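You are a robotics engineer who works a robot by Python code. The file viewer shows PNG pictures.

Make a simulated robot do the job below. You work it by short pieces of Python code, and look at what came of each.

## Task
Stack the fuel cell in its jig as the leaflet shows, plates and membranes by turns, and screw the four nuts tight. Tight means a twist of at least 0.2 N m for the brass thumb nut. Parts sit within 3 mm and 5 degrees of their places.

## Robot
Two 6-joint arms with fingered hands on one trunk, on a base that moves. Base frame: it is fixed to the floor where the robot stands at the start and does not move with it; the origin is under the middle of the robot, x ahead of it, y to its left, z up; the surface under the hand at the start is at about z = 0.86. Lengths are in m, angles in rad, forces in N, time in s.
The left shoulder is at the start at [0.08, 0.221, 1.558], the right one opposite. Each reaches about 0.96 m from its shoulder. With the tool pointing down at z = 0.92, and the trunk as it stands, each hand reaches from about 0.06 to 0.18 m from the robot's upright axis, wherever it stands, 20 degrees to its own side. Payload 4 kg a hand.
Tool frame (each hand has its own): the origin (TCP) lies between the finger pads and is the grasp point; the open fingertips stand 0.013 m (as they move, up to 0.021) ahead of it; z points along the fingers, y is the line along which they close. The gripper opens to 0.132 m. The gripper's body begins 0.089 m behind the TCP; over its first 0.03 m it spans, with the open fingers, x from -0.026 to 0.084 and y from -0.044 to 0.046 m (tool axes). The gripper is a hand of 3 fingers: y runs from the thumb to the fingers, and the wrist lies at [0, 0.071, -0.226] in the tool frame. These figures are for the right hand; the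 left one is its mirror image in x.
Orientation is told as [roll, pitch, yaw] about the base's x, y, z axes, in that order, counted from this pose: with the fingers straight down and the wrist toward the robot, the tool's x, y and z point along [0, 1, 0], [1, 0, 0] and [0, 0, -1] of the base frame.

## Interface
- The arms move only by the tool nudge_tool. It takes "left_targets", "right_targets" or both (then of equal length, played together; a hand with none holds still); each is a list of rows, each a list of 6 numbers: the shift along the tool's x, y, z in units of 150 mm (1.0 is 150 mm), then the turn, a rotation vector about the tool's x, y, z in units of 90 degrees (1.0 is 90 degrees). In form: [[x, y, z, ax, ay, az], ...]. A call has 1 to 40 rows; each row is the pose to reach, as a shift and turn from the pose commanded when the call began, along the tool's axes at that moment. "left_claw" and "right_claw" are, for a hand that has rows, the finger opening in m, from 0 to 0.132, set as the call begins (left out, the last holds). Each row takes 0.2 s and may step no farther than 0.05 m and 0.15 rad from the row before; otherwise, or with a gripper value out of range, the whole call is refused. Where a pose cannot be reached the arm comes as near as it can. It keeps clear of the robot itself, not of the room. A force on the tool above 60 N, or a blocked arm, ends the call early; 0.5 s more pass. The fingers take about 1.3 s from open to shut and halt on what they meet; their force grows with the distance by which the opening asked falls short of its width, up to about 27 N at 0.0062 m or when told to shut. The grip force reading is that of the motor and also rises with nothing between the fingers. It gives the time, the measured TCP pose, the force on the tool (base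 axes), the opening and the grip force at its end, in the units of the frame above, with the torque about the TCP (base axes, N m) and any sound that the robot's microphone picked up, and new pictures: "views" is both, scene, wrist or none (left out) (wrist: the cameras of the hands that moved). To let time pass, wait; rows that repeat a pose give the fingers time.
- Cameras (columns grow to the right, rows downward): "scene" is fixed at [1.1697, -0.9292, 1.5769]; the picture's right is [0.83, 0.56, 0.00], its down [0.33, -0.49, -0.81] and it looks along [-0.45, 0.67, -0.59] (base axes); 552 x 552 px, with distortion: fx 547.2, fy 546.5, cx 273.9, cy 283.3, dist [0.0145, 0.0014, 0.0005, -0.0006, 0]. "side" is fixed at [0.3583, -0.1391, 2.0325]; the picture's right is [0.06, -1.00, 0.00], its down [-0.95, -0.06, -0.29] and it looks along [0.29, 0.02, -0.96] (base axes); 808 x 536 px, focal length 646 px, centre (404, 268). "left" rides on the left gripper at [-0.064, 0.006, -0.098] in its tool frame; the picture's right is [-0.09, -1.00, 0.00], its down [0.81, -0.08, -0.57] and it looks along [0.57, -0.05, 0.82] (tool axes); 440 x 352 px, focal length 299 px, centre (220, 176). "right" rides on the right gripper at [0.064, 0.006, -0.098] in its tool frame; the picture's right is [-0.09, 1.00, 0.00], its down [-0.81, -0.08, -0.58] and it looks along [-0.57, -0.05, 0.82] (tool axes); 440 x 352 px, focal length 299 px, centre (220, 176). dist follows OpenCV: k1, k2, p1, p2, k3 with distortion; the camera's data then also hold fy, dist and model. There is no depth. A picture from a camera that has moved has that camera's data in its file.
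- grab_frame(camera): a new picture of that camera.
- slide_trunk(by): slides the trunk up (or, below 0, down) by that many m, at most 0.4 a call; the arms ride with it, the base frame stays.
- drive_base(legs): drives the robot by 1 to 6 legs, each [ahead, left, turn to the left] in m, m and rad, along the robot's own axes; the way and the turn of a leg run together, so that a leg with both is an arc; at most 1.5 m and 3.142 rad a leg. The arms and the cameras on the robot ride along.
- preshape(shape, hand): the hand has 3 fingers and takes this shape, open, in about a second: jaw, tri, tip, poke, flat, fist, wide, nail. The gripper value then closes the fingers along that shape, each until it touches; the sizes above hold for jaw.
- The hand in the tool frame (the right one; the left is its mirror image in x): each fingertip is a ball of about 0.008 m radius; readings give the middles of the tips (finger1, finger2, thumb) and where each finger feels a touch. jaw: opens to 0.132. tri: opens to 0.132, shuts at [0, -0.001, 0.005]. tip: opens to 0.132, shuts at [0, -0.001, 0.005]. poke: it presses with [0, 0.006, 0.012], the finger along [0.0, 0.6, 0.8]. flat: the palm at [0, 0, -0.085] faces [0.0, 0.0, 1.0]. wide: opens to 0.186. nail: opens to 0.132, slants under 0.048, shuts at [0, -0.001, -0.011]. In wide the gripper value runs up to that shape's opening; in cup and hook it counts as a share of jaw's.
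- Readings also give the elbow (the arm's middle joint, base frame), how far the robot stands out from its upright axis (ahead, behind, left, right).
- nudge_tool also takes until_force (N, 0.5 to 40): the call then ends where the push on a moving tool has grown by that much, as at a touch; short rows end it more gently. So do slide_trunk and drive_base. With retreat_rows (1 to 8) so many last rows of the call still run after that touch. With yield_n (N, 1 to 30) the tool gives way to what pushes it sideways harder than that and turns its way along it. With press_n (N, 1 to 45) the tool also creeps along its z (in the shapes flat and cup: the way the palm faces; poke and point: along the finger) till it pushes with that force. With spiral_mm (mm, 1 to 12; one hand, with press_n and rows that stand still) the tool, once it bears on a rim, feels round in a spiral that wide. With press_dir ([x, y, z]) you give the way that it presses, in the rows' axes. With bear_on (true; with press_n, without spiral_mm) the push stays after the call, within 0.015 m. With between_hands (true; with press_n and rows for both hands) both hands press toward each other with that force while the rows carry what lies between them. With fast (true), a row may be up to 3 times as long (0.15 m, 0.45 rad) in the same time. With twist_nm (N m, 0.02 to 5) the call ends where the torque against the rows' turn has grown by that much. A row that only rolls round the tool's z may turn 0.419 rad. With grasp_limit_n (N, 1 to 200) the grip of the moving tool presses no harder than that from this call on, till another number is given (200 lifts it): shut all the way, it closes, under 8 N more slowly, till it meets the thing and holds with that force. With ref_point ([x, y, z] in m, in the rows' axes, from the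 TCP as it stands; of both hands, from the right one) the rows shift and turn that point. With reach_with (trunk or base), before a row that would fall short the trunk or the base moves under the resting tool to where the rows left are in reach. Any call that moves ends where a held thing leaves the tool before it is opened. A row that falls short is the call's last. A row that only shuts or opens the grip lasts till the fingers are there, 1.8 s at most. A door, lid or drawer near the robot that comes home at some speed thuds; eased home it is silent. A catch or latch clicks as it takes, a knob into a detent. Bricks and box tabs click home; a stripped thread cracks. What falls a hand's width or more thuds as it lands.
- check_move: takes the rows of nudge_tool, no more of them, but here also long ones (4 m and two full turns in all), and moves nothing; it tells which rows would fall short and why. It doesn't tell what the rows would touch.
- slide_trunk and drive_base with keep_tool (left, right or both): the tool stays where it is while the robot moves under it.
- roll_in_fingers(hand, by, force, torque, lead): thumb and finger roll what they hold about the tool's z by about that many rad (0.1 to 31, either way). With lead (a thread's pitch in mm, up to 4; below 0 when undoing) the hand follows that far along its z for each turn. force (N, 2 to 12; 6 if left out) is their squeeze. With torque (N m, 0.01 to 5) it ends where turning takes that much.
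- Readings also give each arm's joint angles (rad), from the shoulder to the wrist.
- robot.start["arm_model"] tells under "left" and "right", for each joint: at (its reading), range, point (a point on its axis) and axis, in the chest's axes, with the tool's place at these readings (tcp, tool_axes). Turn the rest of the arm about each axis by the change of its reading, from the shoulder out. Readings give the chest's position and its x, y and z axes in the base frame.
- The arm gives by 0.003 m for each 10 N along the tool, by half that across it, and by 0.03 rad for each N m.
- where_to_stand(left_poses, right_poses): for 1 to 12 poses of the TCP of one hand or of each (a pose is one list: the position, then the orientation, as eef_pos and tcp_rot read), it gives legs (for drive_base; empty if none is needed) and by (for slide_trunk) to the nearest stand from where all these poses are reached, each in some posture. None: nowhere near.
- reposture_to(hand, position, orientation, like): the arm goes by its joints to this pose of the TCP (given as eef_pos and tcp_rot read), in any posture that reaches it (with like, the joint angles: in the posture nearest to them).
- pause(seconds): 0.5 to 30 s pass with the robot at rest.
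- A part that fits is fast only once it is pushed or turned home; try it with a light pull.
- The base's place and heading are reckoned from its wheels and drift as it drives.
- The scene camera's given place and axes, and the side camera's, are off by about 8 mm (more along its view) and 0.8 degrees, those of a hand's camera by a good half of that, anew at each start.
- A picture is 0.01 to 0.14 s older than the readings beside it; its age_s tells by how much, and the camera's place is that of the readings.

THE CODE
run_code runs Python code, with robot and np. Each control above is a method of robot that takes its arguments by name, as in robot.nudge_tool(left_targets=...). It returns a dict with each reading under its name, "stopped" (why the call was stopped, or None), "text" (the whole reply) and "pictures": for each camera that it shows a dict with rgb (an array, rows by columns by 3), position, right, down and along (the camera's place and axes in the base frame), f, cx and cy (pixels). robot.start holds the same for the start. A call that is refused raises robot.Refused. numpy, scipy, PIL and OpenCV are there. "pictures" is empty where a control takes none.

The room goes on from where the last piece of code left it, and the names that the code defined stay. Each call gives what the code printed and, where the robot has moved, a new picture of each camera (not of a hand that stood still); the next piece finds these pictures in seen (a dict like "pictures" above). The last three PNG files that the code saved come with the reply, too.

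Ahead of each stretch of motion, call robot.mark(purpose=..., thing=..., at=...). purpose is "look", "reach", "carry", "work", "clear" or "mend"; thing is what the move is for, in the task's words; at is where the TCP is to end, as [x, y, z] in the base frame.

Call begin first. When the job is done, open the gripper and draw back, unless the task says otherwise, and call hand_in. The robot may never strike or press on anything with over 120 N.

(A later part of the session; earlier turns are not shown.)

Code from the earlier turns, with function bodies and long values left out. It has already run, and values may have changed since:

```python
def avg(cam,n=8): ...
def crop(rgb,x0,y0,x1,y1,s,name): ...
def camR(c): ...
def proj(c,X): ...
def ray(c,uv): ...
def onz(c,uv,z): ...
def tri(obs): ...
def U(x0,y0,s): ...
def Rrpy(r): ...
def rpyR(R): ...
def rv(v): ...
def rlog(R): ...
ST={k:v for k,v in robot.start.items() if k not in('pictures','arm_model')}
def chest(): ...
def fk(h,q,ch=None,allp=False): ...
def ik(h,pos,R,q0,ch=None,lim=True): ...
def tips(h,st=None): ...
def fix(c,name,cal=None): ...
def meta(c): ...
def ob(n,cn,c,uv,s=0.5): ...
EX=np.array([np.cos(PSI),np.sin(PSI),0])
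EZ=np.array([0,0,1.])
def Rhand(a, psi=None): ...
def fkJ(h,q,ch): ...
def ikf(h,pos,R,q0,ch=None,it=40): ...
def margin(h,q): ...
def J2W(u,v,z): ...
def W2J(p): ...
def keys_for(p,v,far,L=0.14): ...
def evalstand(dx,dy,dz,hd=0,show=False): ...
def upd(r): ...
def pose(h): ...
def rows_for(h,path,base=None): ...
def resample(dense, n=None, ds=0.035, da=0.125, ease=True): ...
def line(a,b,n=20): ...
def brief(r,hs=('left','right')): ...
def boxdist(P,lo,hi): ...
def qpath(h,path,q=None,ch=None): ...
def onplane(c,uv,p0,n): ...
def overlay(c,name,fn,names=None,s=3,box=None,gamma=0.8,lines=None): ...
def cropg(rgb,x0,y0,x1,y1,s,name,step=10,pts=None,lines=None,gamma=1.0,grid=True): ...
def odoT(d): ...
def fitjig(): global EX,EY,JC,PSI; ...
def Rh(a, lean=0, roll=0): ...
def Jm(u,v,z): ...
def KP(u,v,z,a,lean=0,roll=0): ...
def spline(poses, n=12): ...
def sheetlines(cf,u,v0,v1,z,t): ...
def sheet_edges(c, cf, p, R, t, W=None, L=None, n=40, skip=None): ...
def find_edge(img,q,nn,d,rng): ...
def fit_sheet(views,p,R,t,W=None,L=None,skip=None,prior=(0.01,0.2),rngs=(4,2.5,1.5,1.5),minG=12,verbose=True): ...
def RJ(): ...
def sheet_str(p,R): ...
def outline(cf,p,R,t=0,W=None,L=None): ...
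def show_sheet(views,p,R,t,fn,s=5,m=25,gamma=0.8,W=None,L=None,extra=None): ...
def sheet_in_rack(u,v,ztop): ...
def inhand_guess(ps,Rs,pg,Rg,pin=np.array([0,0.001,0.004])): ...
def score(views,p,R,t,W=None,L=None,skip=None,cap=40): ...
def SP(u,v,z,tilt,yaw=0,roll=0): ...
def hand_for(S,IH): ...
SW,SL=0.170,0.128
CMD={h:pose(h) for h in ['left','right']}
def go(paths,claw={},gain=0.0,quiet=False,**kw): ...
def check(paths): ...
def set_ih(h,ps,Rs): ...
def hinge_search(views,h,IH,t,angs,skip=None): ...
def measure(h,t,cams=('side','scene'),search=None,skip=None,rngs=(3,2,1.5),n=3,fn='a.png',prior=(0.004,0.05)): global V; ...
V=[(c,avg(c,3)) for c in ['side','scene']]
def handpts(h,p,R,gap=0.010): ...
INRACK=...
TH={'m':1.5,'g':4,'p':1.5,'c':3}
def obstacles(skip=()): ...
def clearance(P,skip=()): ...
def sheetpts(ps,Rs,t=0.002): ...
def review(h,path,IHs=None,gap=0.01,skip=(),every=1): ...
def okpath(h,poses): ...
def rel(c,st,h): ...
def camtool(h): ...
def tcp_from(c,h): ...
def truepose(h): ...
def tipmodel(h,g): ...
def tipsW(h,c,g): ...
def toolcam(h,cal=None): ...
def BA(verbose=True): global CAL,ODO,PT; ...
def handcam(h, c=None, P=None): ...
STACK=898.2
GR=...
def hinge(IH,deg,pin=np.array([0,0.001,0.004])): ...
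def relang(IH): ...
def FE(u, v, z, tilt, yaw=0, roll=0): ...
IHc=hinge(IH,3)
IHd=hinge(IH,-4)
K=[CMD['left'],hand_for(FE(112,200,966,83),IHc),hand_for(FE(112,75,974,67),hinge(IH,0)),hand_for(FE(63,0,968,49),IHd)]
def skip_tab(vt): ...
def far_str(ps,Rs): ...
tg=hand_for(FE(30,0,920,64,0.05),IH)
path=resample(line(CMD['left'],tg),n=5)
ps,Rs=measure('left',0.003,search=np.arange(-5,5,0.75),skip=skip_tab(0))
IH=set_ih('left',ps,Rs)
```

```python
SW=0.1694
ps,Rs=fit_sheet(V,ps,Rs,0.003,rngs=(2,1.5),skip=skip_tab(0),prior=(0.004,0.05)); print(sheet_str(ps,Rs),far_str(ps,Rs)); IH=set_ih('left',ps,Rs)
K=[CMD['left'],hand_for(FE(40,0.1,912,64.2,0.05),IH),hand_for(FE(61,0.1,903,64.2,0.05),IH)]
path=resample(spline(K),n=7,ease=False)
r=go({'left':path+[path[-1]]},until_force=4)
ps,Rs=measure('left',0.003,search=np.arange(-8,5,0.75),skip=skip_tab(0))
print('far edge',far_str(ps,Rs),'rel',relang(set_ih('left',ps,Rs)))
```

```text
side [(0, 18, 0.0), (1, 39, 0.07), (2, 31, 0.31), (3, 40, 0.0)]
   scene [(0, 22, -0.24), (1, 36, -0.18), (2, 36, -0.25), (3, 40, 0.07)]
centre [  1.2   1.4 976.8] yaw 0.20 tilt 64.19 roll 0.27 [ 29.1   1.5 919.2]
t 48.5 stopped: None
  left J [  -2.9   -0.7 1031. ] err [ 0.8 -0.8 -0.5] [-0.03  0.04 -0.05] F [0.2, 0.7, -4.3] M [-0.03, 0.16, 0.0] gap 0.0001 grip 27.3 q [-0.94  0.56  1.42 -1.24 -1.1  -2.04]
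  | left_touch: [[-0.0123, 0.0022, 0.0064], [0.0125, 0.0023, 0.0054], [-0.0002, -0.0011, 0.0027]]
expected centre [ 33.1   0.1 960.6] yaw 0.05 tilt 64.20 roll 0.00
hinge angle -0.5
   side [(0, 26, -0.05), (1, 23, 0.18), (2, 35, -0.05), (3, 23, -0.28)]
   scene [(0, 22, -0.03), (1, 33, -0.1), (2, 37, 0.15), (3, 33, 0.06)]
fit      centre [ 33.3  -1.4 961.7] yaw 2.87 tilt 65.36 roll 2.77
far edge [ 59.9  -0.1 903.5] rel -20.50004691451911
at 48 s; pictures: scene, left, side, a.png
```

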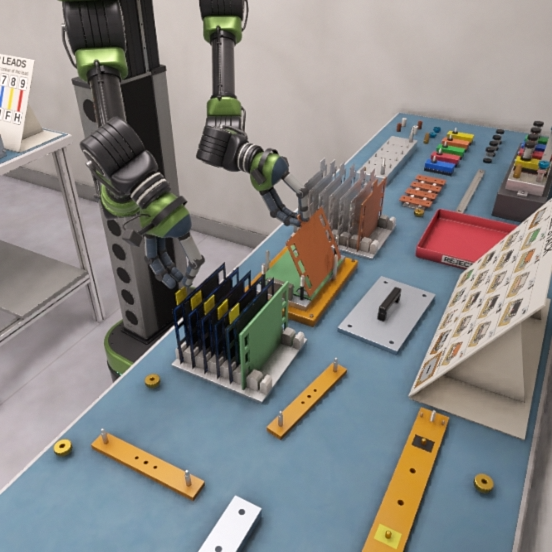

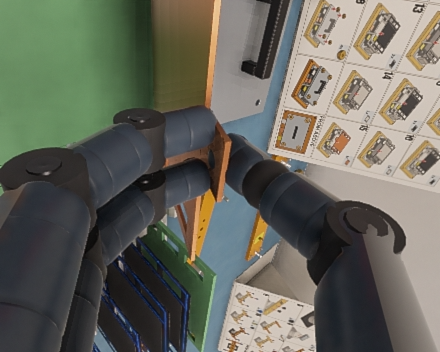

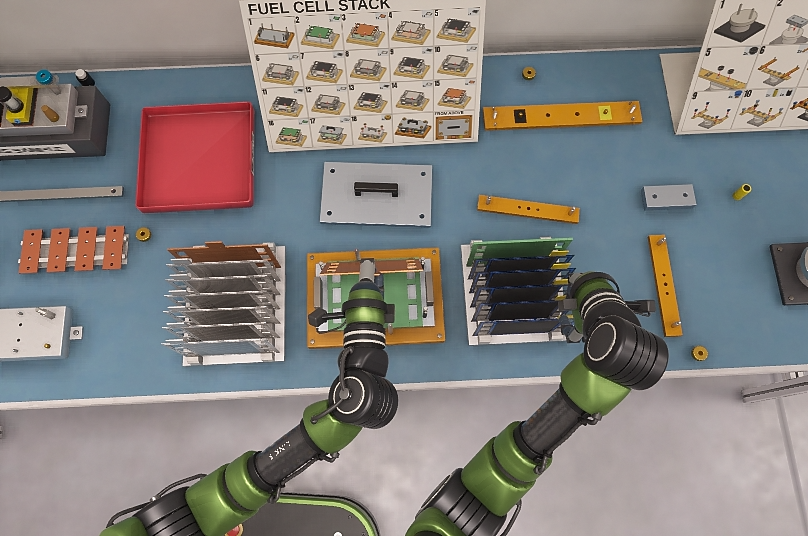

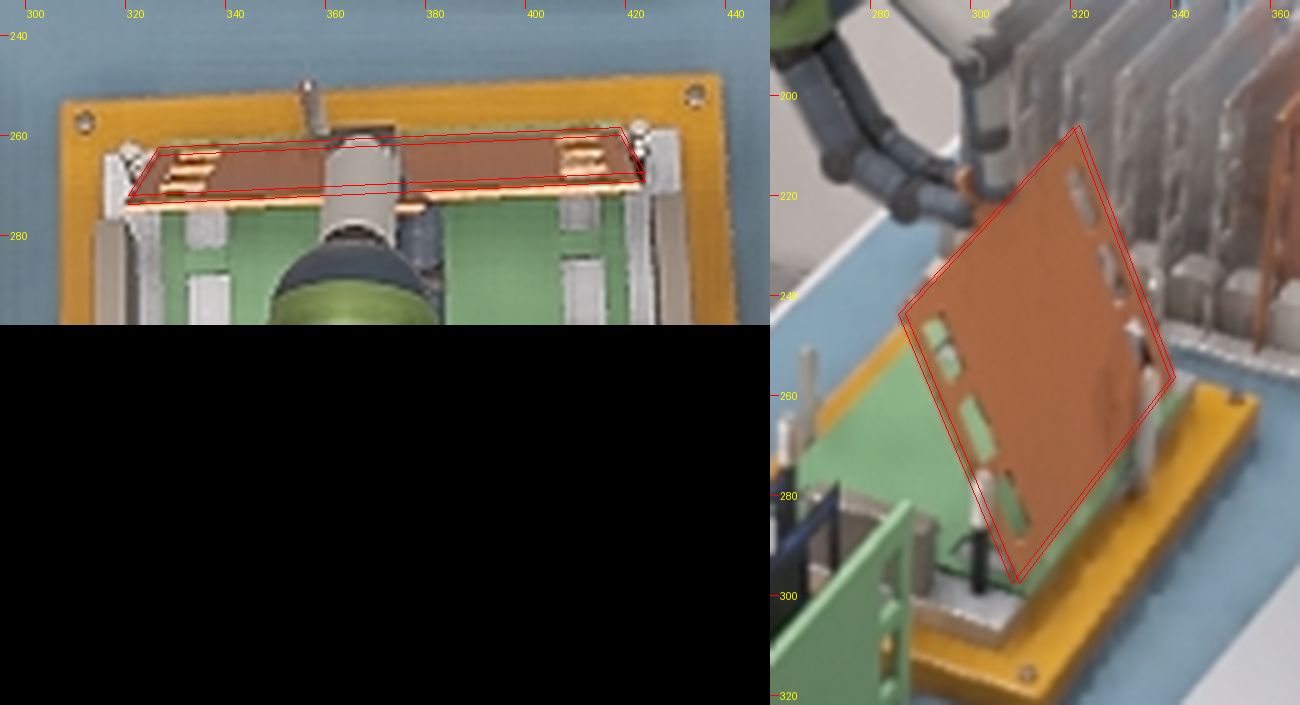

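```python
def flatten(h,IH,t,tau0,tau1,rho_end=4.5,uf=63.2,v=0.1,yaw=0.05,zoff=0.0,n=24):
    rho0=relang(IH); out=[]
    for tau in np.linspace(tau0,tau1,n):
        rho=min(rho_end,rho0+(tau0-tau)*0.8) if rho0<rho_end else rho0
        out.append(hand_for(FE(uf-t/2*np.sin(np.radians(tau)),v,STACK+zoff+t/2*np.cos(np.radians(tau)),tau,yaw),hinge(IH,rho-rho0)))
    return out
D=[CMD['left']]+flatten('left',IH,3.0,63.5,4.2,rho_end=7)
path=resample(D,ds=0.009,da=0.06,ease=False); print(len(path)); review('left',path,None,gap=0.001,every=3)
if check({'left':path}):
    r=go({'left':path+[path[-1]]},until_force=8)
    V=[(c,avg(c,3)) for c in ['side','scene']]
    ps,Rs=fit_sheet(V,*FE(63.2,0,899.7,4.2),0.003,rngs=(2,1.5),skip=skip_tab(0),prior=(0.003,0.03)); print(sheet_str(ps,Rs),far_str(ps,Rs)); show_sheet(V,ps,Rs,0.003,'a.png')
```

```text
18
0 [  -8.    0. 1025.] [-0.93  0.54  1.41 -1.27 -1.08 -2.01] marg 0.92 j4  hand (68.2, 'pinN') 
3 [ -29.    0. 1011.] [-0.97  0.49  1.43 -1.34 -1.09 -1.95] marg 0.89 j0  hand (48.1, 'pinN') 
6 [-47.   0. 993.] [-1.01  0.45  1.43 -1.41 -1.09 -1.88] marg 0.86 j0  hand (28.7, 'pinN') 
9 [-62.   0. 972.] [-1.04  0.41  1.39 -1.51 -1.1  -1.78] marg 0.83 j0  hand (10.4, 'pinN') 
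12 [-72.   0. 950.] [-1.08  0.38  1.26 -1.78 -1.13 -1.53] marg 0.79 j0  hand (2.9, 'pinN') 
15 [-78.   0. 926.] [-1.09  0.4   1.05 -2.03 -1.23 -1.28] marg 0.77 j4  hand (3.5, 'pinN') 
17 [-80.   0. 910.] [-1.1   0.45  0.84 -2.18 -1.36 -1.11] marg 0.65 j4  hand (0.7, 'jig') 
every row is in reach
t 55.1 stopped: None
  left J [-81.   -0.5 909.4] err [-0.9 -0.5 -0.4] [-0.03  0.17  0.01] F [1.7, 0.7, -1.9] M [-0.04, -0.01, 0.01] gap 0.0001 grip 26.9 q [-1.1   0.45  0.84 -2.18 -1.36 -1.12]
  | left_touch: [[-0.0123, 0.0011, 0.0041], [0.0112, 0.002, 0.0039], [-0.0001, -0.0009, 0.0046]]
   side [(0, 0, -1.67), (1, 39, 0.04), (2, 37, 0.03), (3, 36, -0.03)]
   scene [(0, 10, -1.18), (1, 28, -0.44), (2, 35, -0.07), (3, 17, 0.23)]
centre [  1.4   0.1 906.1] yaw 0.31 tilt 5.39 roll -1.00 [ 65.1   0.5 900.1]
at 55 s; pictures: scene, left, side, a.png
```

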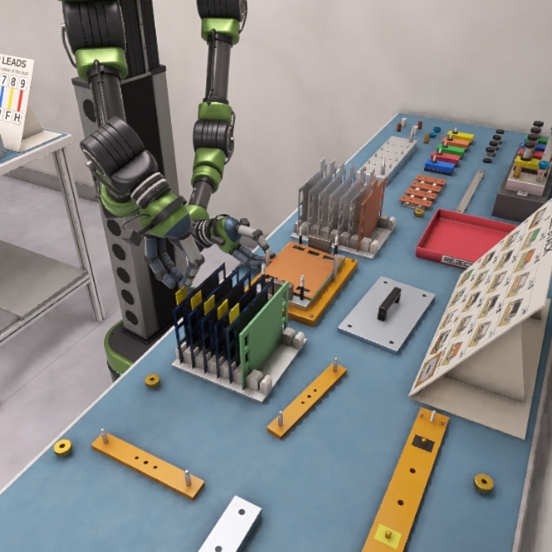

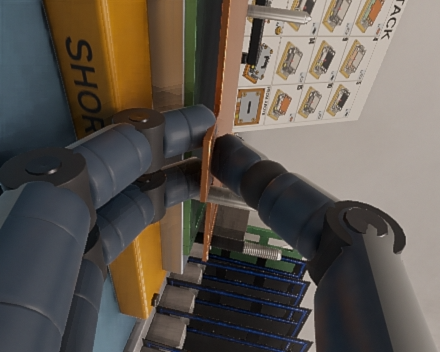

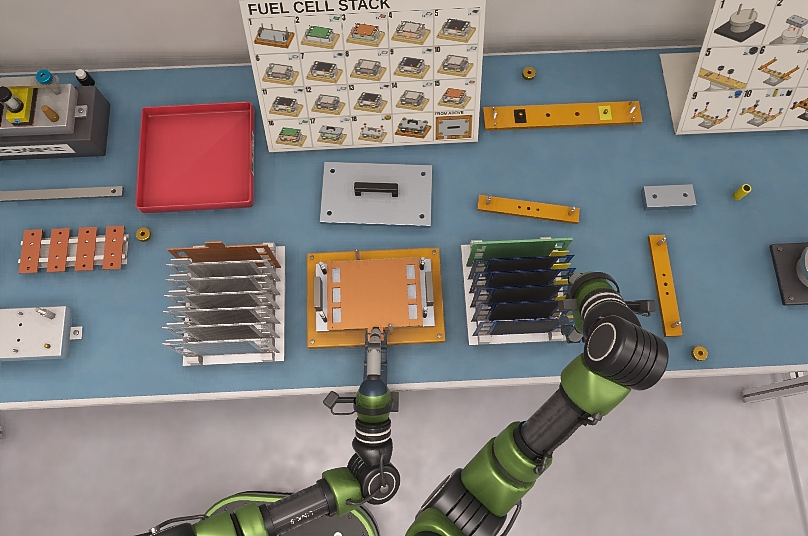

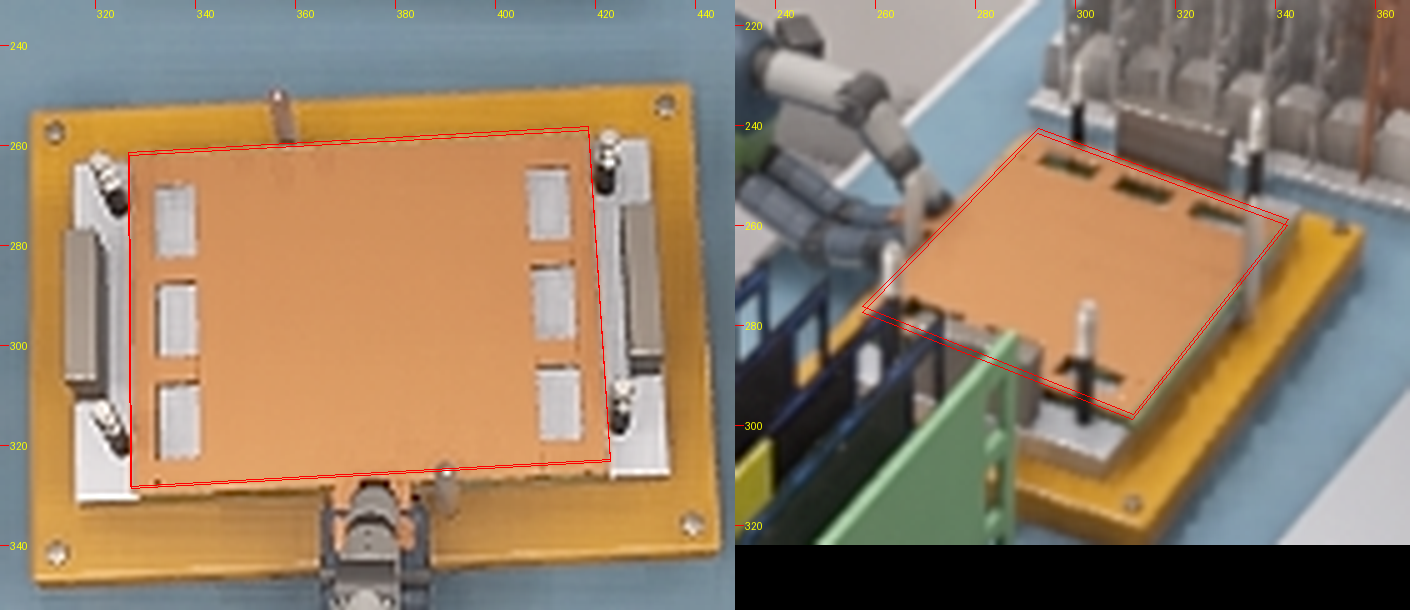

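```python
def release_rows(h,up=2.5,back=27):
    p,R=CMD[h]; o=[]
    for du,dz in [(0,up),(-2,up),(-6,up-0.5),(-11,up-1.5),(-16,up-2.5),(-21,up-2.5),(-back,up)]: o.append((p+EX*du/1000+EZ*dz/1000,R))
    return o
rel_=release_rows('left')
ret=resample(spline([rel_[-1],KP(-112,25,975,68,-3),KP(-108,125,1048,46,-2),KP(-99,262,1062,20,0),KP(-96,314,1044,8,0)]),ds=0.035,da=0.12)
STACK=901.2
review('left',rel_+ret,gap=0.007,every=2)
if check({'left':rel_+ret}):
    robot.mark(purpose="clear",thing="copper plate; then on to the first steel plate's tab",at=list(map(float,ret[-1][0])))
    r=go({'left':rel_+ret},claw={'left':0.008},gain=0.4)
    def stackfit(t,vt=None,fn='a.png'):
        global V
        V=[(c,avg(c,3)) for c in ['side','scene']]
        ps,Rs=fit_sheet(V,*SP(0,0,STACK-t*500,0),t,rngs=(2,1.5),skip=skip_tab(vt) if vt is not None else None,prior=(0.003,0.02)); print('laid',sheet_str(ps,Rs)); show_sheet(V,ps,Rs,t,fn)
    stackfit(0.003,0)
    def tabview(h,n,fn,u=None,vt=None):
        c=avg(h,3); cf=handcam(h); u=INRACK[n] if u is None else u
        vc=-258.8 if n[0] in 'mg' else 258.8; vt=vt or vc+{'m':-55,'p':55,'c':0,'g':0}[n[0]]; zt=1022.0 if n[0]!='g' else 998.0; t=TH[n[0]]/2
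        Ls=[proj(cf,[Jm(uu,v,z) for v,z in [(vt+30,998),(vt+14,998),(vt+14,zt),(vt-14,zt),(vt-14,998),(vc-85,998)]]) for uu in (u-t,u+t)]
        p,R=CMD[h]; cropg(c['rgb'],160,60,300,200,6,fn,gamma=0.7,lines=Ls,pts=proj(cf,p+tipmodel(h,ST[h+'_finger_gap'])@R.T)); return c
    Bl=tabview('left','p1','b.png')
```

```text
0 [-80.   0. 912.] [-1.09  0.45  0.85 -2.18 -1.35 -1.12] marg 0.65 j4  hand (1.1, 'jig') 
2 [-86.   0. 912.] [-1.11  0.44  0.86 -2.18 -1.36 -1.13] marg 0.65 j4  hand (3.9, 'jig') 
4 [-96.   0. 910.] [-1.12  0.43  0.87 -2.17 -1.37 -1.14] marg 0.63 j4  hand (2.4, 'table') 
6 [-107.    0.  912.] [-1.14  0.41  0.9  -2.16 -1.38 -1.16] marg 0.63 j4  hand (5.4, 'table') 
8 [-110.   10.  946.] [-1.15  0.33  1.2  -2.02 -1.26 -1.36] marg 0.72 j0  hand (33.8, 'pinN') 
10 [-112.   45. 1000.] [-1.12  0.24  1.62 -1.68 -1.15 -1.76] marg 0.75 j0  hand (69.4, 'rod-4590') 
12 [-110.   97. 1038.] [-1.05  0.2   1.92 -1.35 -1.18 -2.12] marg 0.65 j2  hand (64.3, 'p1') 
14 [-106.  159. 1054.] [-0.92  0.19  2.14 -1.03 -1.31 -2.43] marg 0.43 j2  hand (39.0, 'p1') 
16 [-102.  224. 1060.] [-0.75  0.21  2.27 -0.77 -1.5  -2.66] marg 0.29 j2  hand (46.2, 'p1') 
18 [ -98.  285. 1058.] [-0.54  0.27  2.32 -0.52 -1.72 -2.82] marg 0.19 j5  hand (22.8, 'p1tab') 
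20 [ -96.  314. 1044.] [-0.42  0.28  2.3  -0.39 -1.8  -2.86] marg 0.14 j5  hand (10.9, 'p1tab') 
every row is in reach
t 59.7 stopped: None
  left J [ -97.   312.6 1043.4] err [-1.  -1.4 -0.6] [-0.23 -0.08 -0.14] F [0.4, 0.2, 0.6] M [-0.01, 0.03, -0.03] gap 0.0084 grip 0.1 q [-0.44  0.27  2.32 -0.4  -1.8  -2.85]
   side [(0, 27, -0.32), (1, 40, -0.19), (2, 33, -0.2), (3, 37, -0.1)]
   scene [(0, 18, -0.42), (1, 33, -0.11), (2, 36, -0.01), (3, 18, -0.06)]
laid centre [  0.5  -0.1 899. ] yaw 0.44 tilt 0.41 roll 1.19
at 60 s; pictures: scene, left, side, a.png, b.png
```

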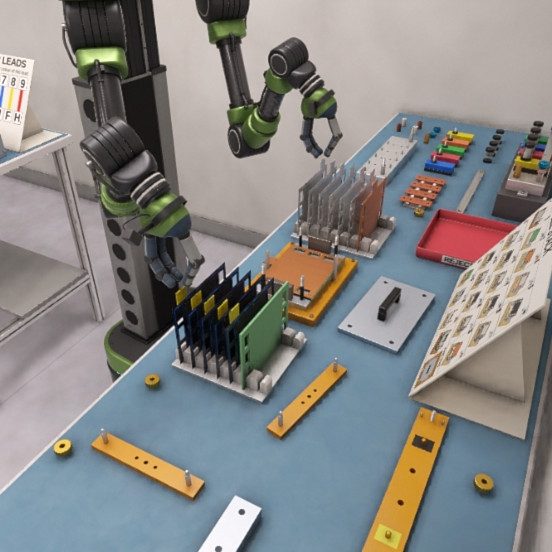

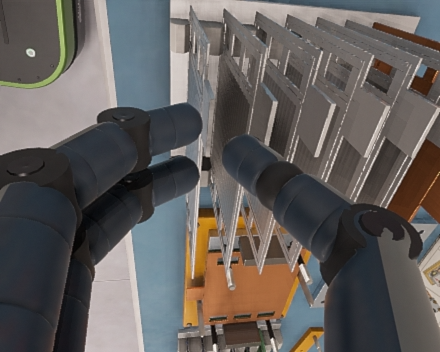

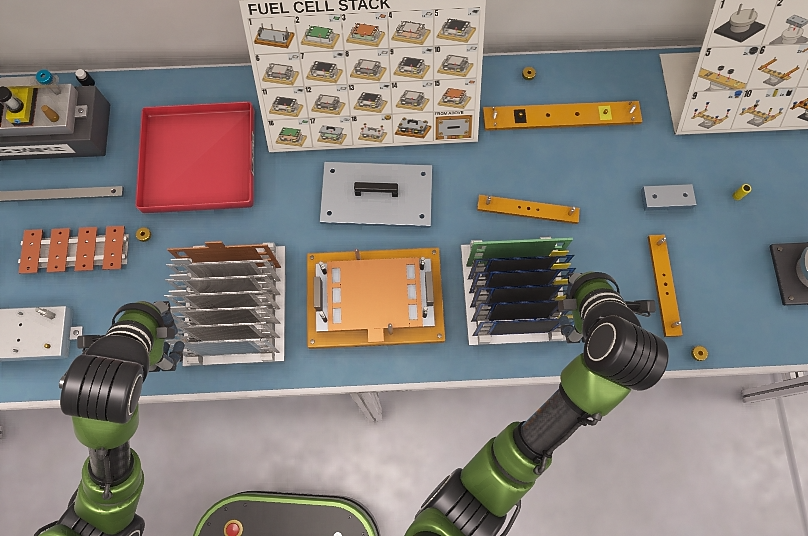

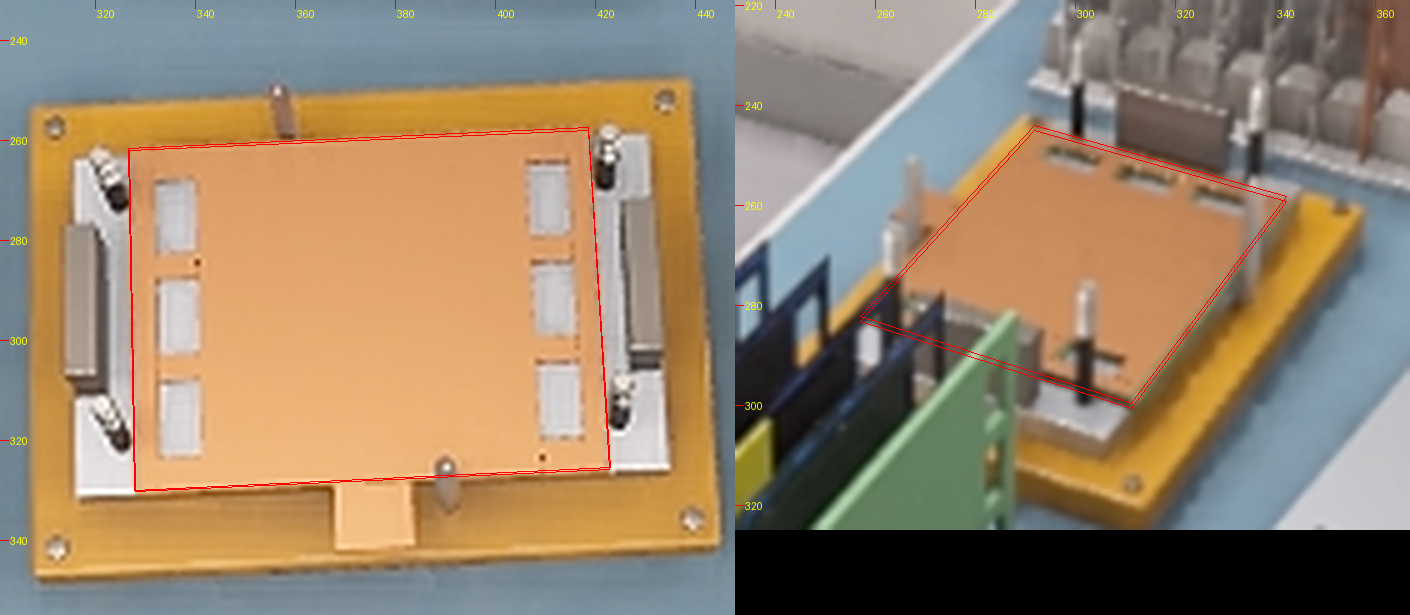

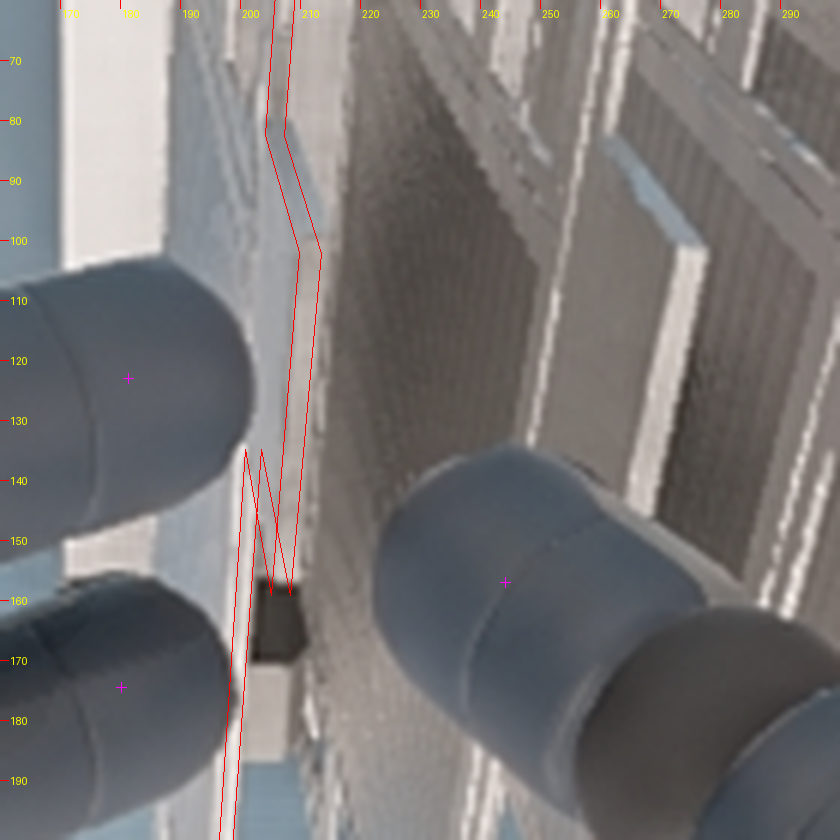

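```python
TH['p']=2.0
def pinch(h,u0,vt,z=1014.2,a=8,lean=0,du0=-1.8,du1=0.2):
    global GR
    tg=KP(u0+du0,vt,z,a,lean)
    r=go({h:resample(line(CMD[h],tg),n=4)},until_force=5)
    if r['stopped']: return False
    tg=KP(u0+du1,vt,z,a,lean)
    r=go({h:[tg]*3},claw={h:0.0}); GR=CMD[h]
    return len(r.get(h+'_touch',[]))==3 and r[h+'_grip_force']>22
robot.mark(purpose="reach",thing="first steel plate's tab",at=list(map(float,Jm(-94.1,314.4,1014))))
if pinch('left',-94.3,314.4):
    robot.mark(purpose="carry",thing="first steel plate",at=list(map(float,Jm(-82,55,912))))
    K=[CMD['left'],KP(-94.1,314.4,1022,7),KP(-94.3,314.4,1040,3),KP(-104,312,1068,7)]
    path=resample(spline(K),n=6); print(qpath('left',path)); r=go({'left':path+[path[-1]]*3})
    cropg(avg('left',2)['rgb'],100,0,340,300,4,'a.png',gamma=0.7)
```

```text
t 61.3 stopped: None
  left J [ -95.9  313.7 1015.4] err [ 0.2 -0.7  1.2] [-0.23 -0.08 -0.14] F [0.5, -0.5, 0.0] M [-0.03, 0.01, 0.03] gap 0.0084 grip 0.1 q [-0.44  0.2   2.29 -0.39 -1.72 -2.82]
t 62.5 stopped: None
  left J [ -93.3  312.1 1013.9] err [ 0.8 -2.3 -0.3] [-0.17  0.09 -0.07] F [-1.0, 0.1, -0.4] M [-0.02, 0.07, -0.04] gap 0.0008 grip 27.3 q [-0.43  0.21  2.29 -0.39 -1.72 -2.82]
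  | left_touch: [[-0.0119, 0.0015, 0.0048], [0.0123, 0.0022, 0.0048], [0.0004, -0.0014, 0.0023]]
[[-0.4183  0.2283  2.2677 -0.3817 -1.7298 -2.8296  0.    ]
 [-0.4076  0.2694  2.2576 -0.3655 -1.7904 -2.8451  0.    ]
 [-0.3958  0.3201  2.2447 -0.3488 -1.8629 -2.8621  0.    ]
 [-0.4075  0.3383  2.2719 -0.3669 -1.8905 -2.8742  0.    ]
 [-0.4264  0.3375  2.3063 -0.394  -1.8924 -2.8812  0.    ]
 [-0.4358  0.3344  2.3222 -0.4075 -1.8884 -2.8837  0.    ]]
t 64.5 stopped: None
  left J [-104.8  313.  1069.3] err [-0.8  1.   1.3] [0.11 0.12 0.25] F [-0.7, -0.4, -0.7] M [0.01, -0.01, -0.01] gap 0.0016 grip 27.3 q [-0.45  0.33  2.34 -0.42 -1.91 -2.88]
  | left_touch: [[-0.011, 0.0024, 0.0043], [0.0121, 0.0019, 0.0041], [0.0002, -0.0006, 0.0031]]
at 65 s; pictures: scene, left, side, a.png
```

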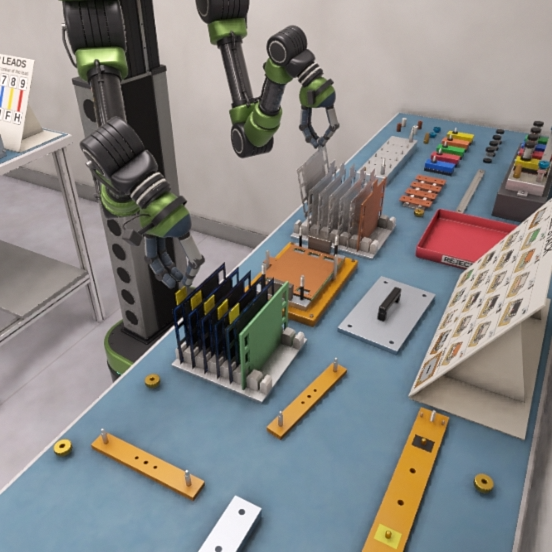

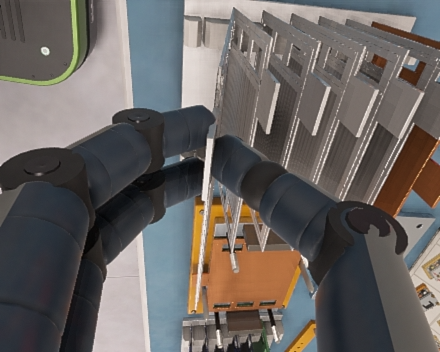

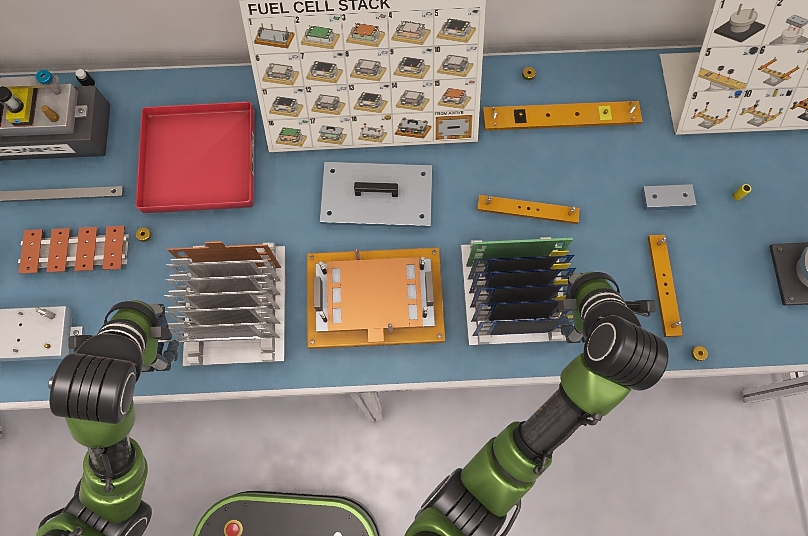

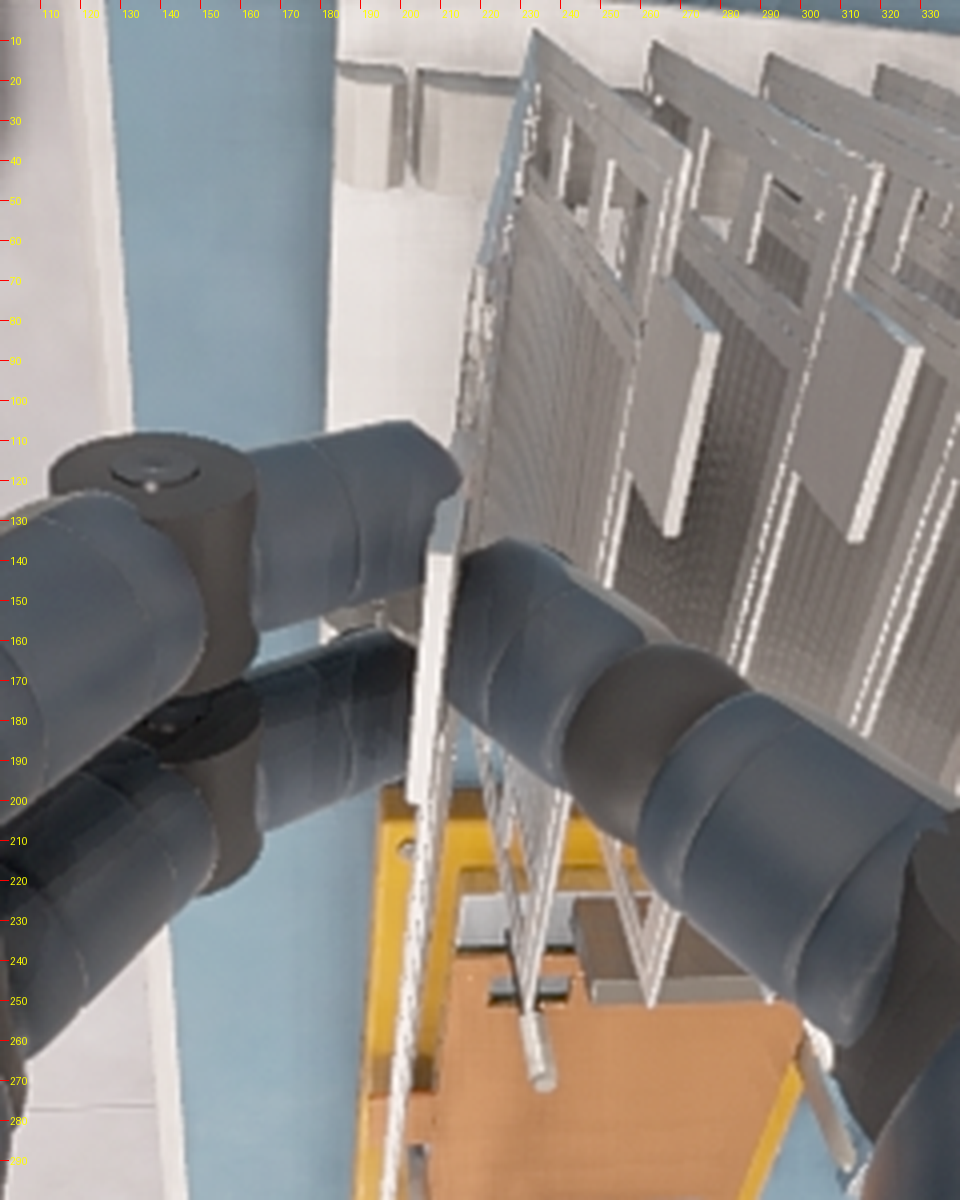

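```python
def carry_keys(h,IH0,u0,rho0,rho1,tilt=14,zf=961):
    s=1 if h=='left' else -1; r0=relang(IH0)
    F=[(u0+8,s*195,960,77,rho0),(u0+13,s*80,970,63,rho0-1),((u0+13+62)/2+5,s*20,972,35,(rho0+rho1)/2-1),(61.5,0,zf,tilt,rho1)]
    return [hand_for(FE(*f[:4]),hinge(IH0,f[4]-r0)) for f in F]
IH=inhand_guess(*sheet_in_rack(-94.3,259.4,998.0),*GR); print(IH)
del INRACK['p1']
path=resample(spline([CMD['left']]+carry_keys('left',IH,-94.3,3,-1)),ds=0.03,da=0.10)
review('left',path,hinge(IH,2),gap=0.001); check({'left':path})
```

```text
(array([0.055 , 0.001 , 0.0801]), array([[ 0., -1.,  0.],
       [-0.,  0., -1.],
       [ 1.,  0., -0.]]))
0 [-106.  304. 1074.] [-0.46  0.35  2.32 -0.43 -1.9  -2.88] marg 0.10 j4  hand (47.5, 'p2tab') (14.2, 'p2')
1 [-109.  287. 1087.] [-0.51  0.39  2.31 -0.47 -1.93 -2.87] marg 0.08 j4  hand (61.6, 'p2tab') (16.3, 'p2')
2 [-115.  262. 1099.] [-0.58  0.43  2.29 -0.54 -1.93 -2.86] marg 0.07 j4  hand (82.3, 'p2tab') (18.2, 'p2')
3 [-121.  234. 1101.] [-0.66  0.43  2.26 -0.61 -1.9  -2.82] marg 0.10 j4  hand (99.9, 'p2tab') (20.0, 'p2')
4 [-129.  206. 1100.] [-0.75  0.43  2.23 -0.68 -1.86 -2.77] marg 0.15 j4  hand (103.7, 'p2') (21.0, 'p2')
5 [-136.  179. 1100.] [-0.83  0.43  2.2  -0.77 -1.8  -2.72] marg 0.21 j4  hand (107.4, 'p2') (20.4, 'p2')
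6 [-143.  151. 1099.] [-0.91  0.42  2.16 -0.86 -1.73 -2.66] marg 0.28 j4  hand (113.2, 'p2') (16.7, 'p2')
7 [-146.  128. 1098.] [-0.98  0.41  2.11 -0.96 -1.64 -2.6 ] marg 0.37 j4  hand (119.6, 'p2') (17.2, 'p2')
8 [-144.  113. 1092.] [-1.03  0.38  2.07 -1.04 -1.55 -2.52] marg 0.46 j4  hand (118.5, 'p2') (23.6, 'rod-4590')
9 [-140.  101. 1085.] [-1.06  0.34  2.03 -1.13 -1.45 -2.44] marg 0.54 j2  hand (115.5, 'p2') (19.8, 'rod-4590')
10 [-135.   91. 1076.] [-1.08  0.31  1.98 -1.23 -1.37 -2.35] marg 0.59 j2  hand (112.0, 'p2') (21.8, 'rod-4590')
11 [-129.   83. 1067.] [-1.1   0.28  1.92 -1.34 -1.29 -2.24] marg 0.65 j2  hand (108.5, 'p2') (30.6, 'rod-4590')
12 [-123.   76. 1056.] [-1.11  0.26  1.85 -1.45 -1.23 -2.11] marg 0.72 j2  hand (105.1, 'p2') (39.0, 'rod-4590')
13 [-115.   69. 1045.] [-1.11  0.24  1.77 -1.58 -1.18 -1.98] marg 0.76 j0  hand (97.3, 'rod-4590') (36.4, 'rod4590')
14 [-105.   64. 1032.] [-1.1   0.24  1.67 -1.72 -1.15 -1.82] marg 0.76 j0  hand (80.8, 'rod-4590') (25.2, 'rod4590')
15 [ -94.   58. 1016.] [-1.09  0.24  1.55 -1.87 -1.14 -1.66] marg 0.78 j0  hand (62.2, 'rod-4590') (19.0, 'rod4590')
16 [ -83.   56. 1003.] [-1.07  0.25  1.45 -1.99 -1.16 -1.52] marg 0.80 j0  hand (46.8, 'rod-4590') (17.3, 'rod4590')
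17 [-78.  55. 997.] [-1.06  0.26  1.39 -2.05 -1.17 -1.46] marg 0.81 j0  hand (39.2, 'rod-4590') (16.7, 'rod4590')
every row is in reach
at 65 s; pictures: scene, side
```

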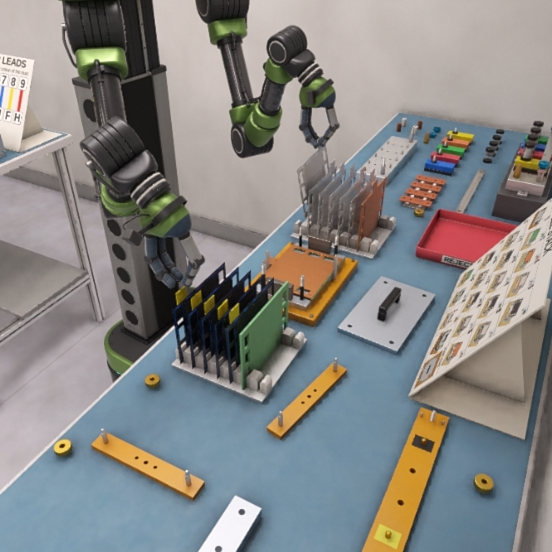

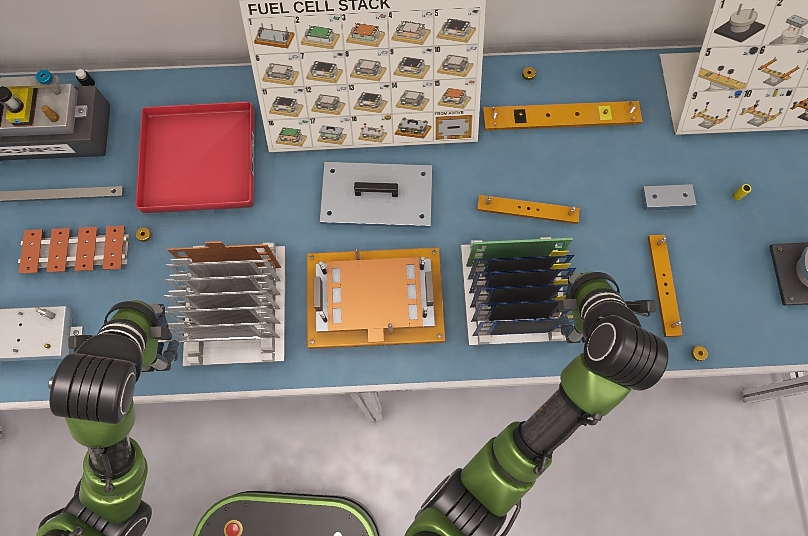

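```python
path=resample(spline([CMD['left']]+carry_keys('left',IH,-94.3,3,-1,zf=967)),ds=0.03,da=0.10)
r=go({'left':path+[path[-1]]*2})
ps,Rs=measure('left',0.002,search=np.arange(-10,6,0.5),skip=skip_tab(55))
print('far edge',far_str(ps,Rs),'rel',relang(set_ih('left',ps,Rs)))
```

```text
t 68.6 stopped: None
  left J [ -76.5   54.5 1004. ] err [ 1.6 -0.5  1.2] [ 0.18  0.05 -0.18] F [0.3, 0.1, -1.8] M [0.05, 0.1, -0.01] gap 0.0009 grip 27.2 q [-1.07  0.26  1.43 -2.04 -1.16 -1.49]
  | left_touch: [[-0.0114, 0.0008, 0.0039], [0.0116, 0.0012, 0.0042], [0.0004, -0.001, 0.0027]]
expected centre [ -0.3   0.  983.8] yaw -0.00 tilt 13.00 roll 0.00
hinge angle 4.5
   side [(0, 28, -0.34), (1, 40, -0.07), (2, 32, -0.08), (3, 40, -0.02)]
   scene [(0, 26, -0.15), (1, 29, -0.62), (2, 40, -0.01), (3, 40, 0.01)]
fit      centre [  4.3   4.3 985.3] yaw 2.61 tilt 12.21 roll 1.70
far edge [ 66.8   7.2 971.8] rel 0.7757331233698643
at 69 s; pictures: scene, left, side, a.png
```

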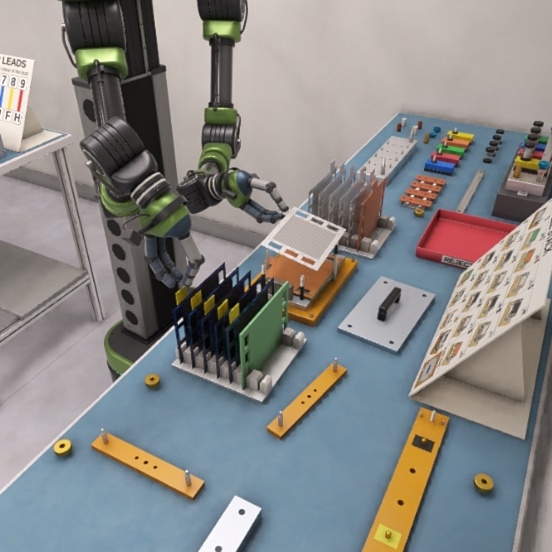

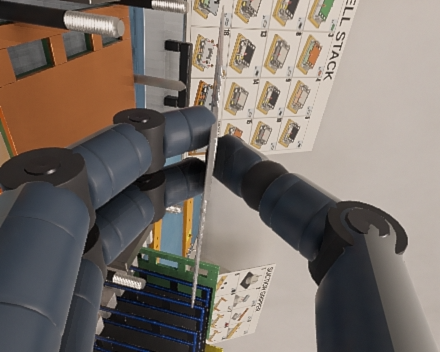

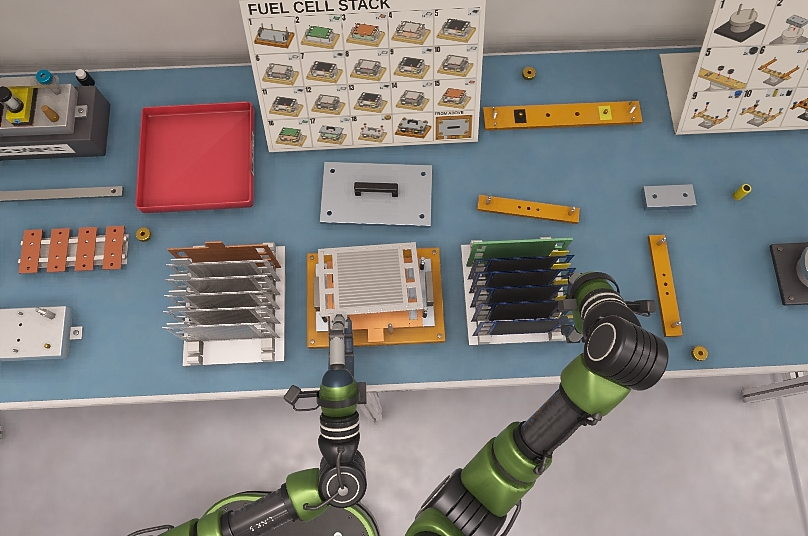

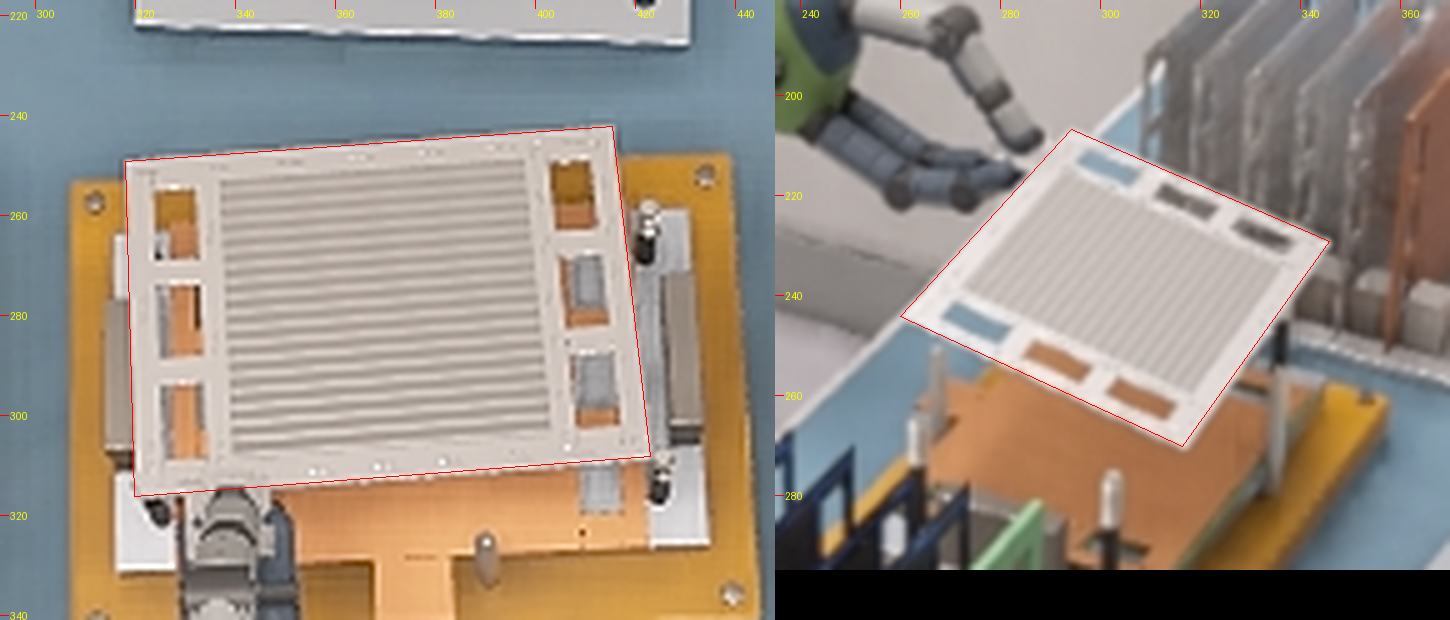

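```python
IH=set_ih('left',ps,Rs)
tg=hand_for(FE(62,0.05,953,13,0.1),IH)
r=go({'left':resample(line(CMD['left'],tg),n=4)+[tg]})
ps,Rs=measure('left',0.002,skip=skip_tab(55))
print('far edge',far_str(ps,Rs),'rel',relang(set_ih('left',ps,Rs)))
```

```text
t 70.2 stopped: None
  left J [-80.2  54.4 986.8] err [0.4 0.3 2.4] [0.08 0.27 0.16] F [0.4, -1.1, -0.1] M [0.07, 0.05, 0.0] gap 0.0009 grip 26.8 q [-1.06  0.24  1.41 -2.04 -1.16 -1.42]
  | left_touch: [[-0.0107, 0.0007, 0.0039], [0.0119, 0.0021, 0.0053], [0.0003, -0.0009, 0.0032]]
expected centre [ -0.4  -0.1 967.4] yaw 0.10 tilt 13.00 roll -0.00
   side [(0, 23, -0.44), (1, 40, 0.03), (2, 36, 0.03), (3, 40, -0.07)]
   scene [(0, 10, -1.86), (1, 40, -0.29), (2, 39, -0.1), (3, 40, 0.09)]
fit      centre [  0.8   0.7 967.3] yaw 0.39 tilt 13.13 roll -0.02
far edge [ 63.1   1.1 952.7] rel 0.6517911699559448
at 70 s; pictures: scene, left, side, a.png
```

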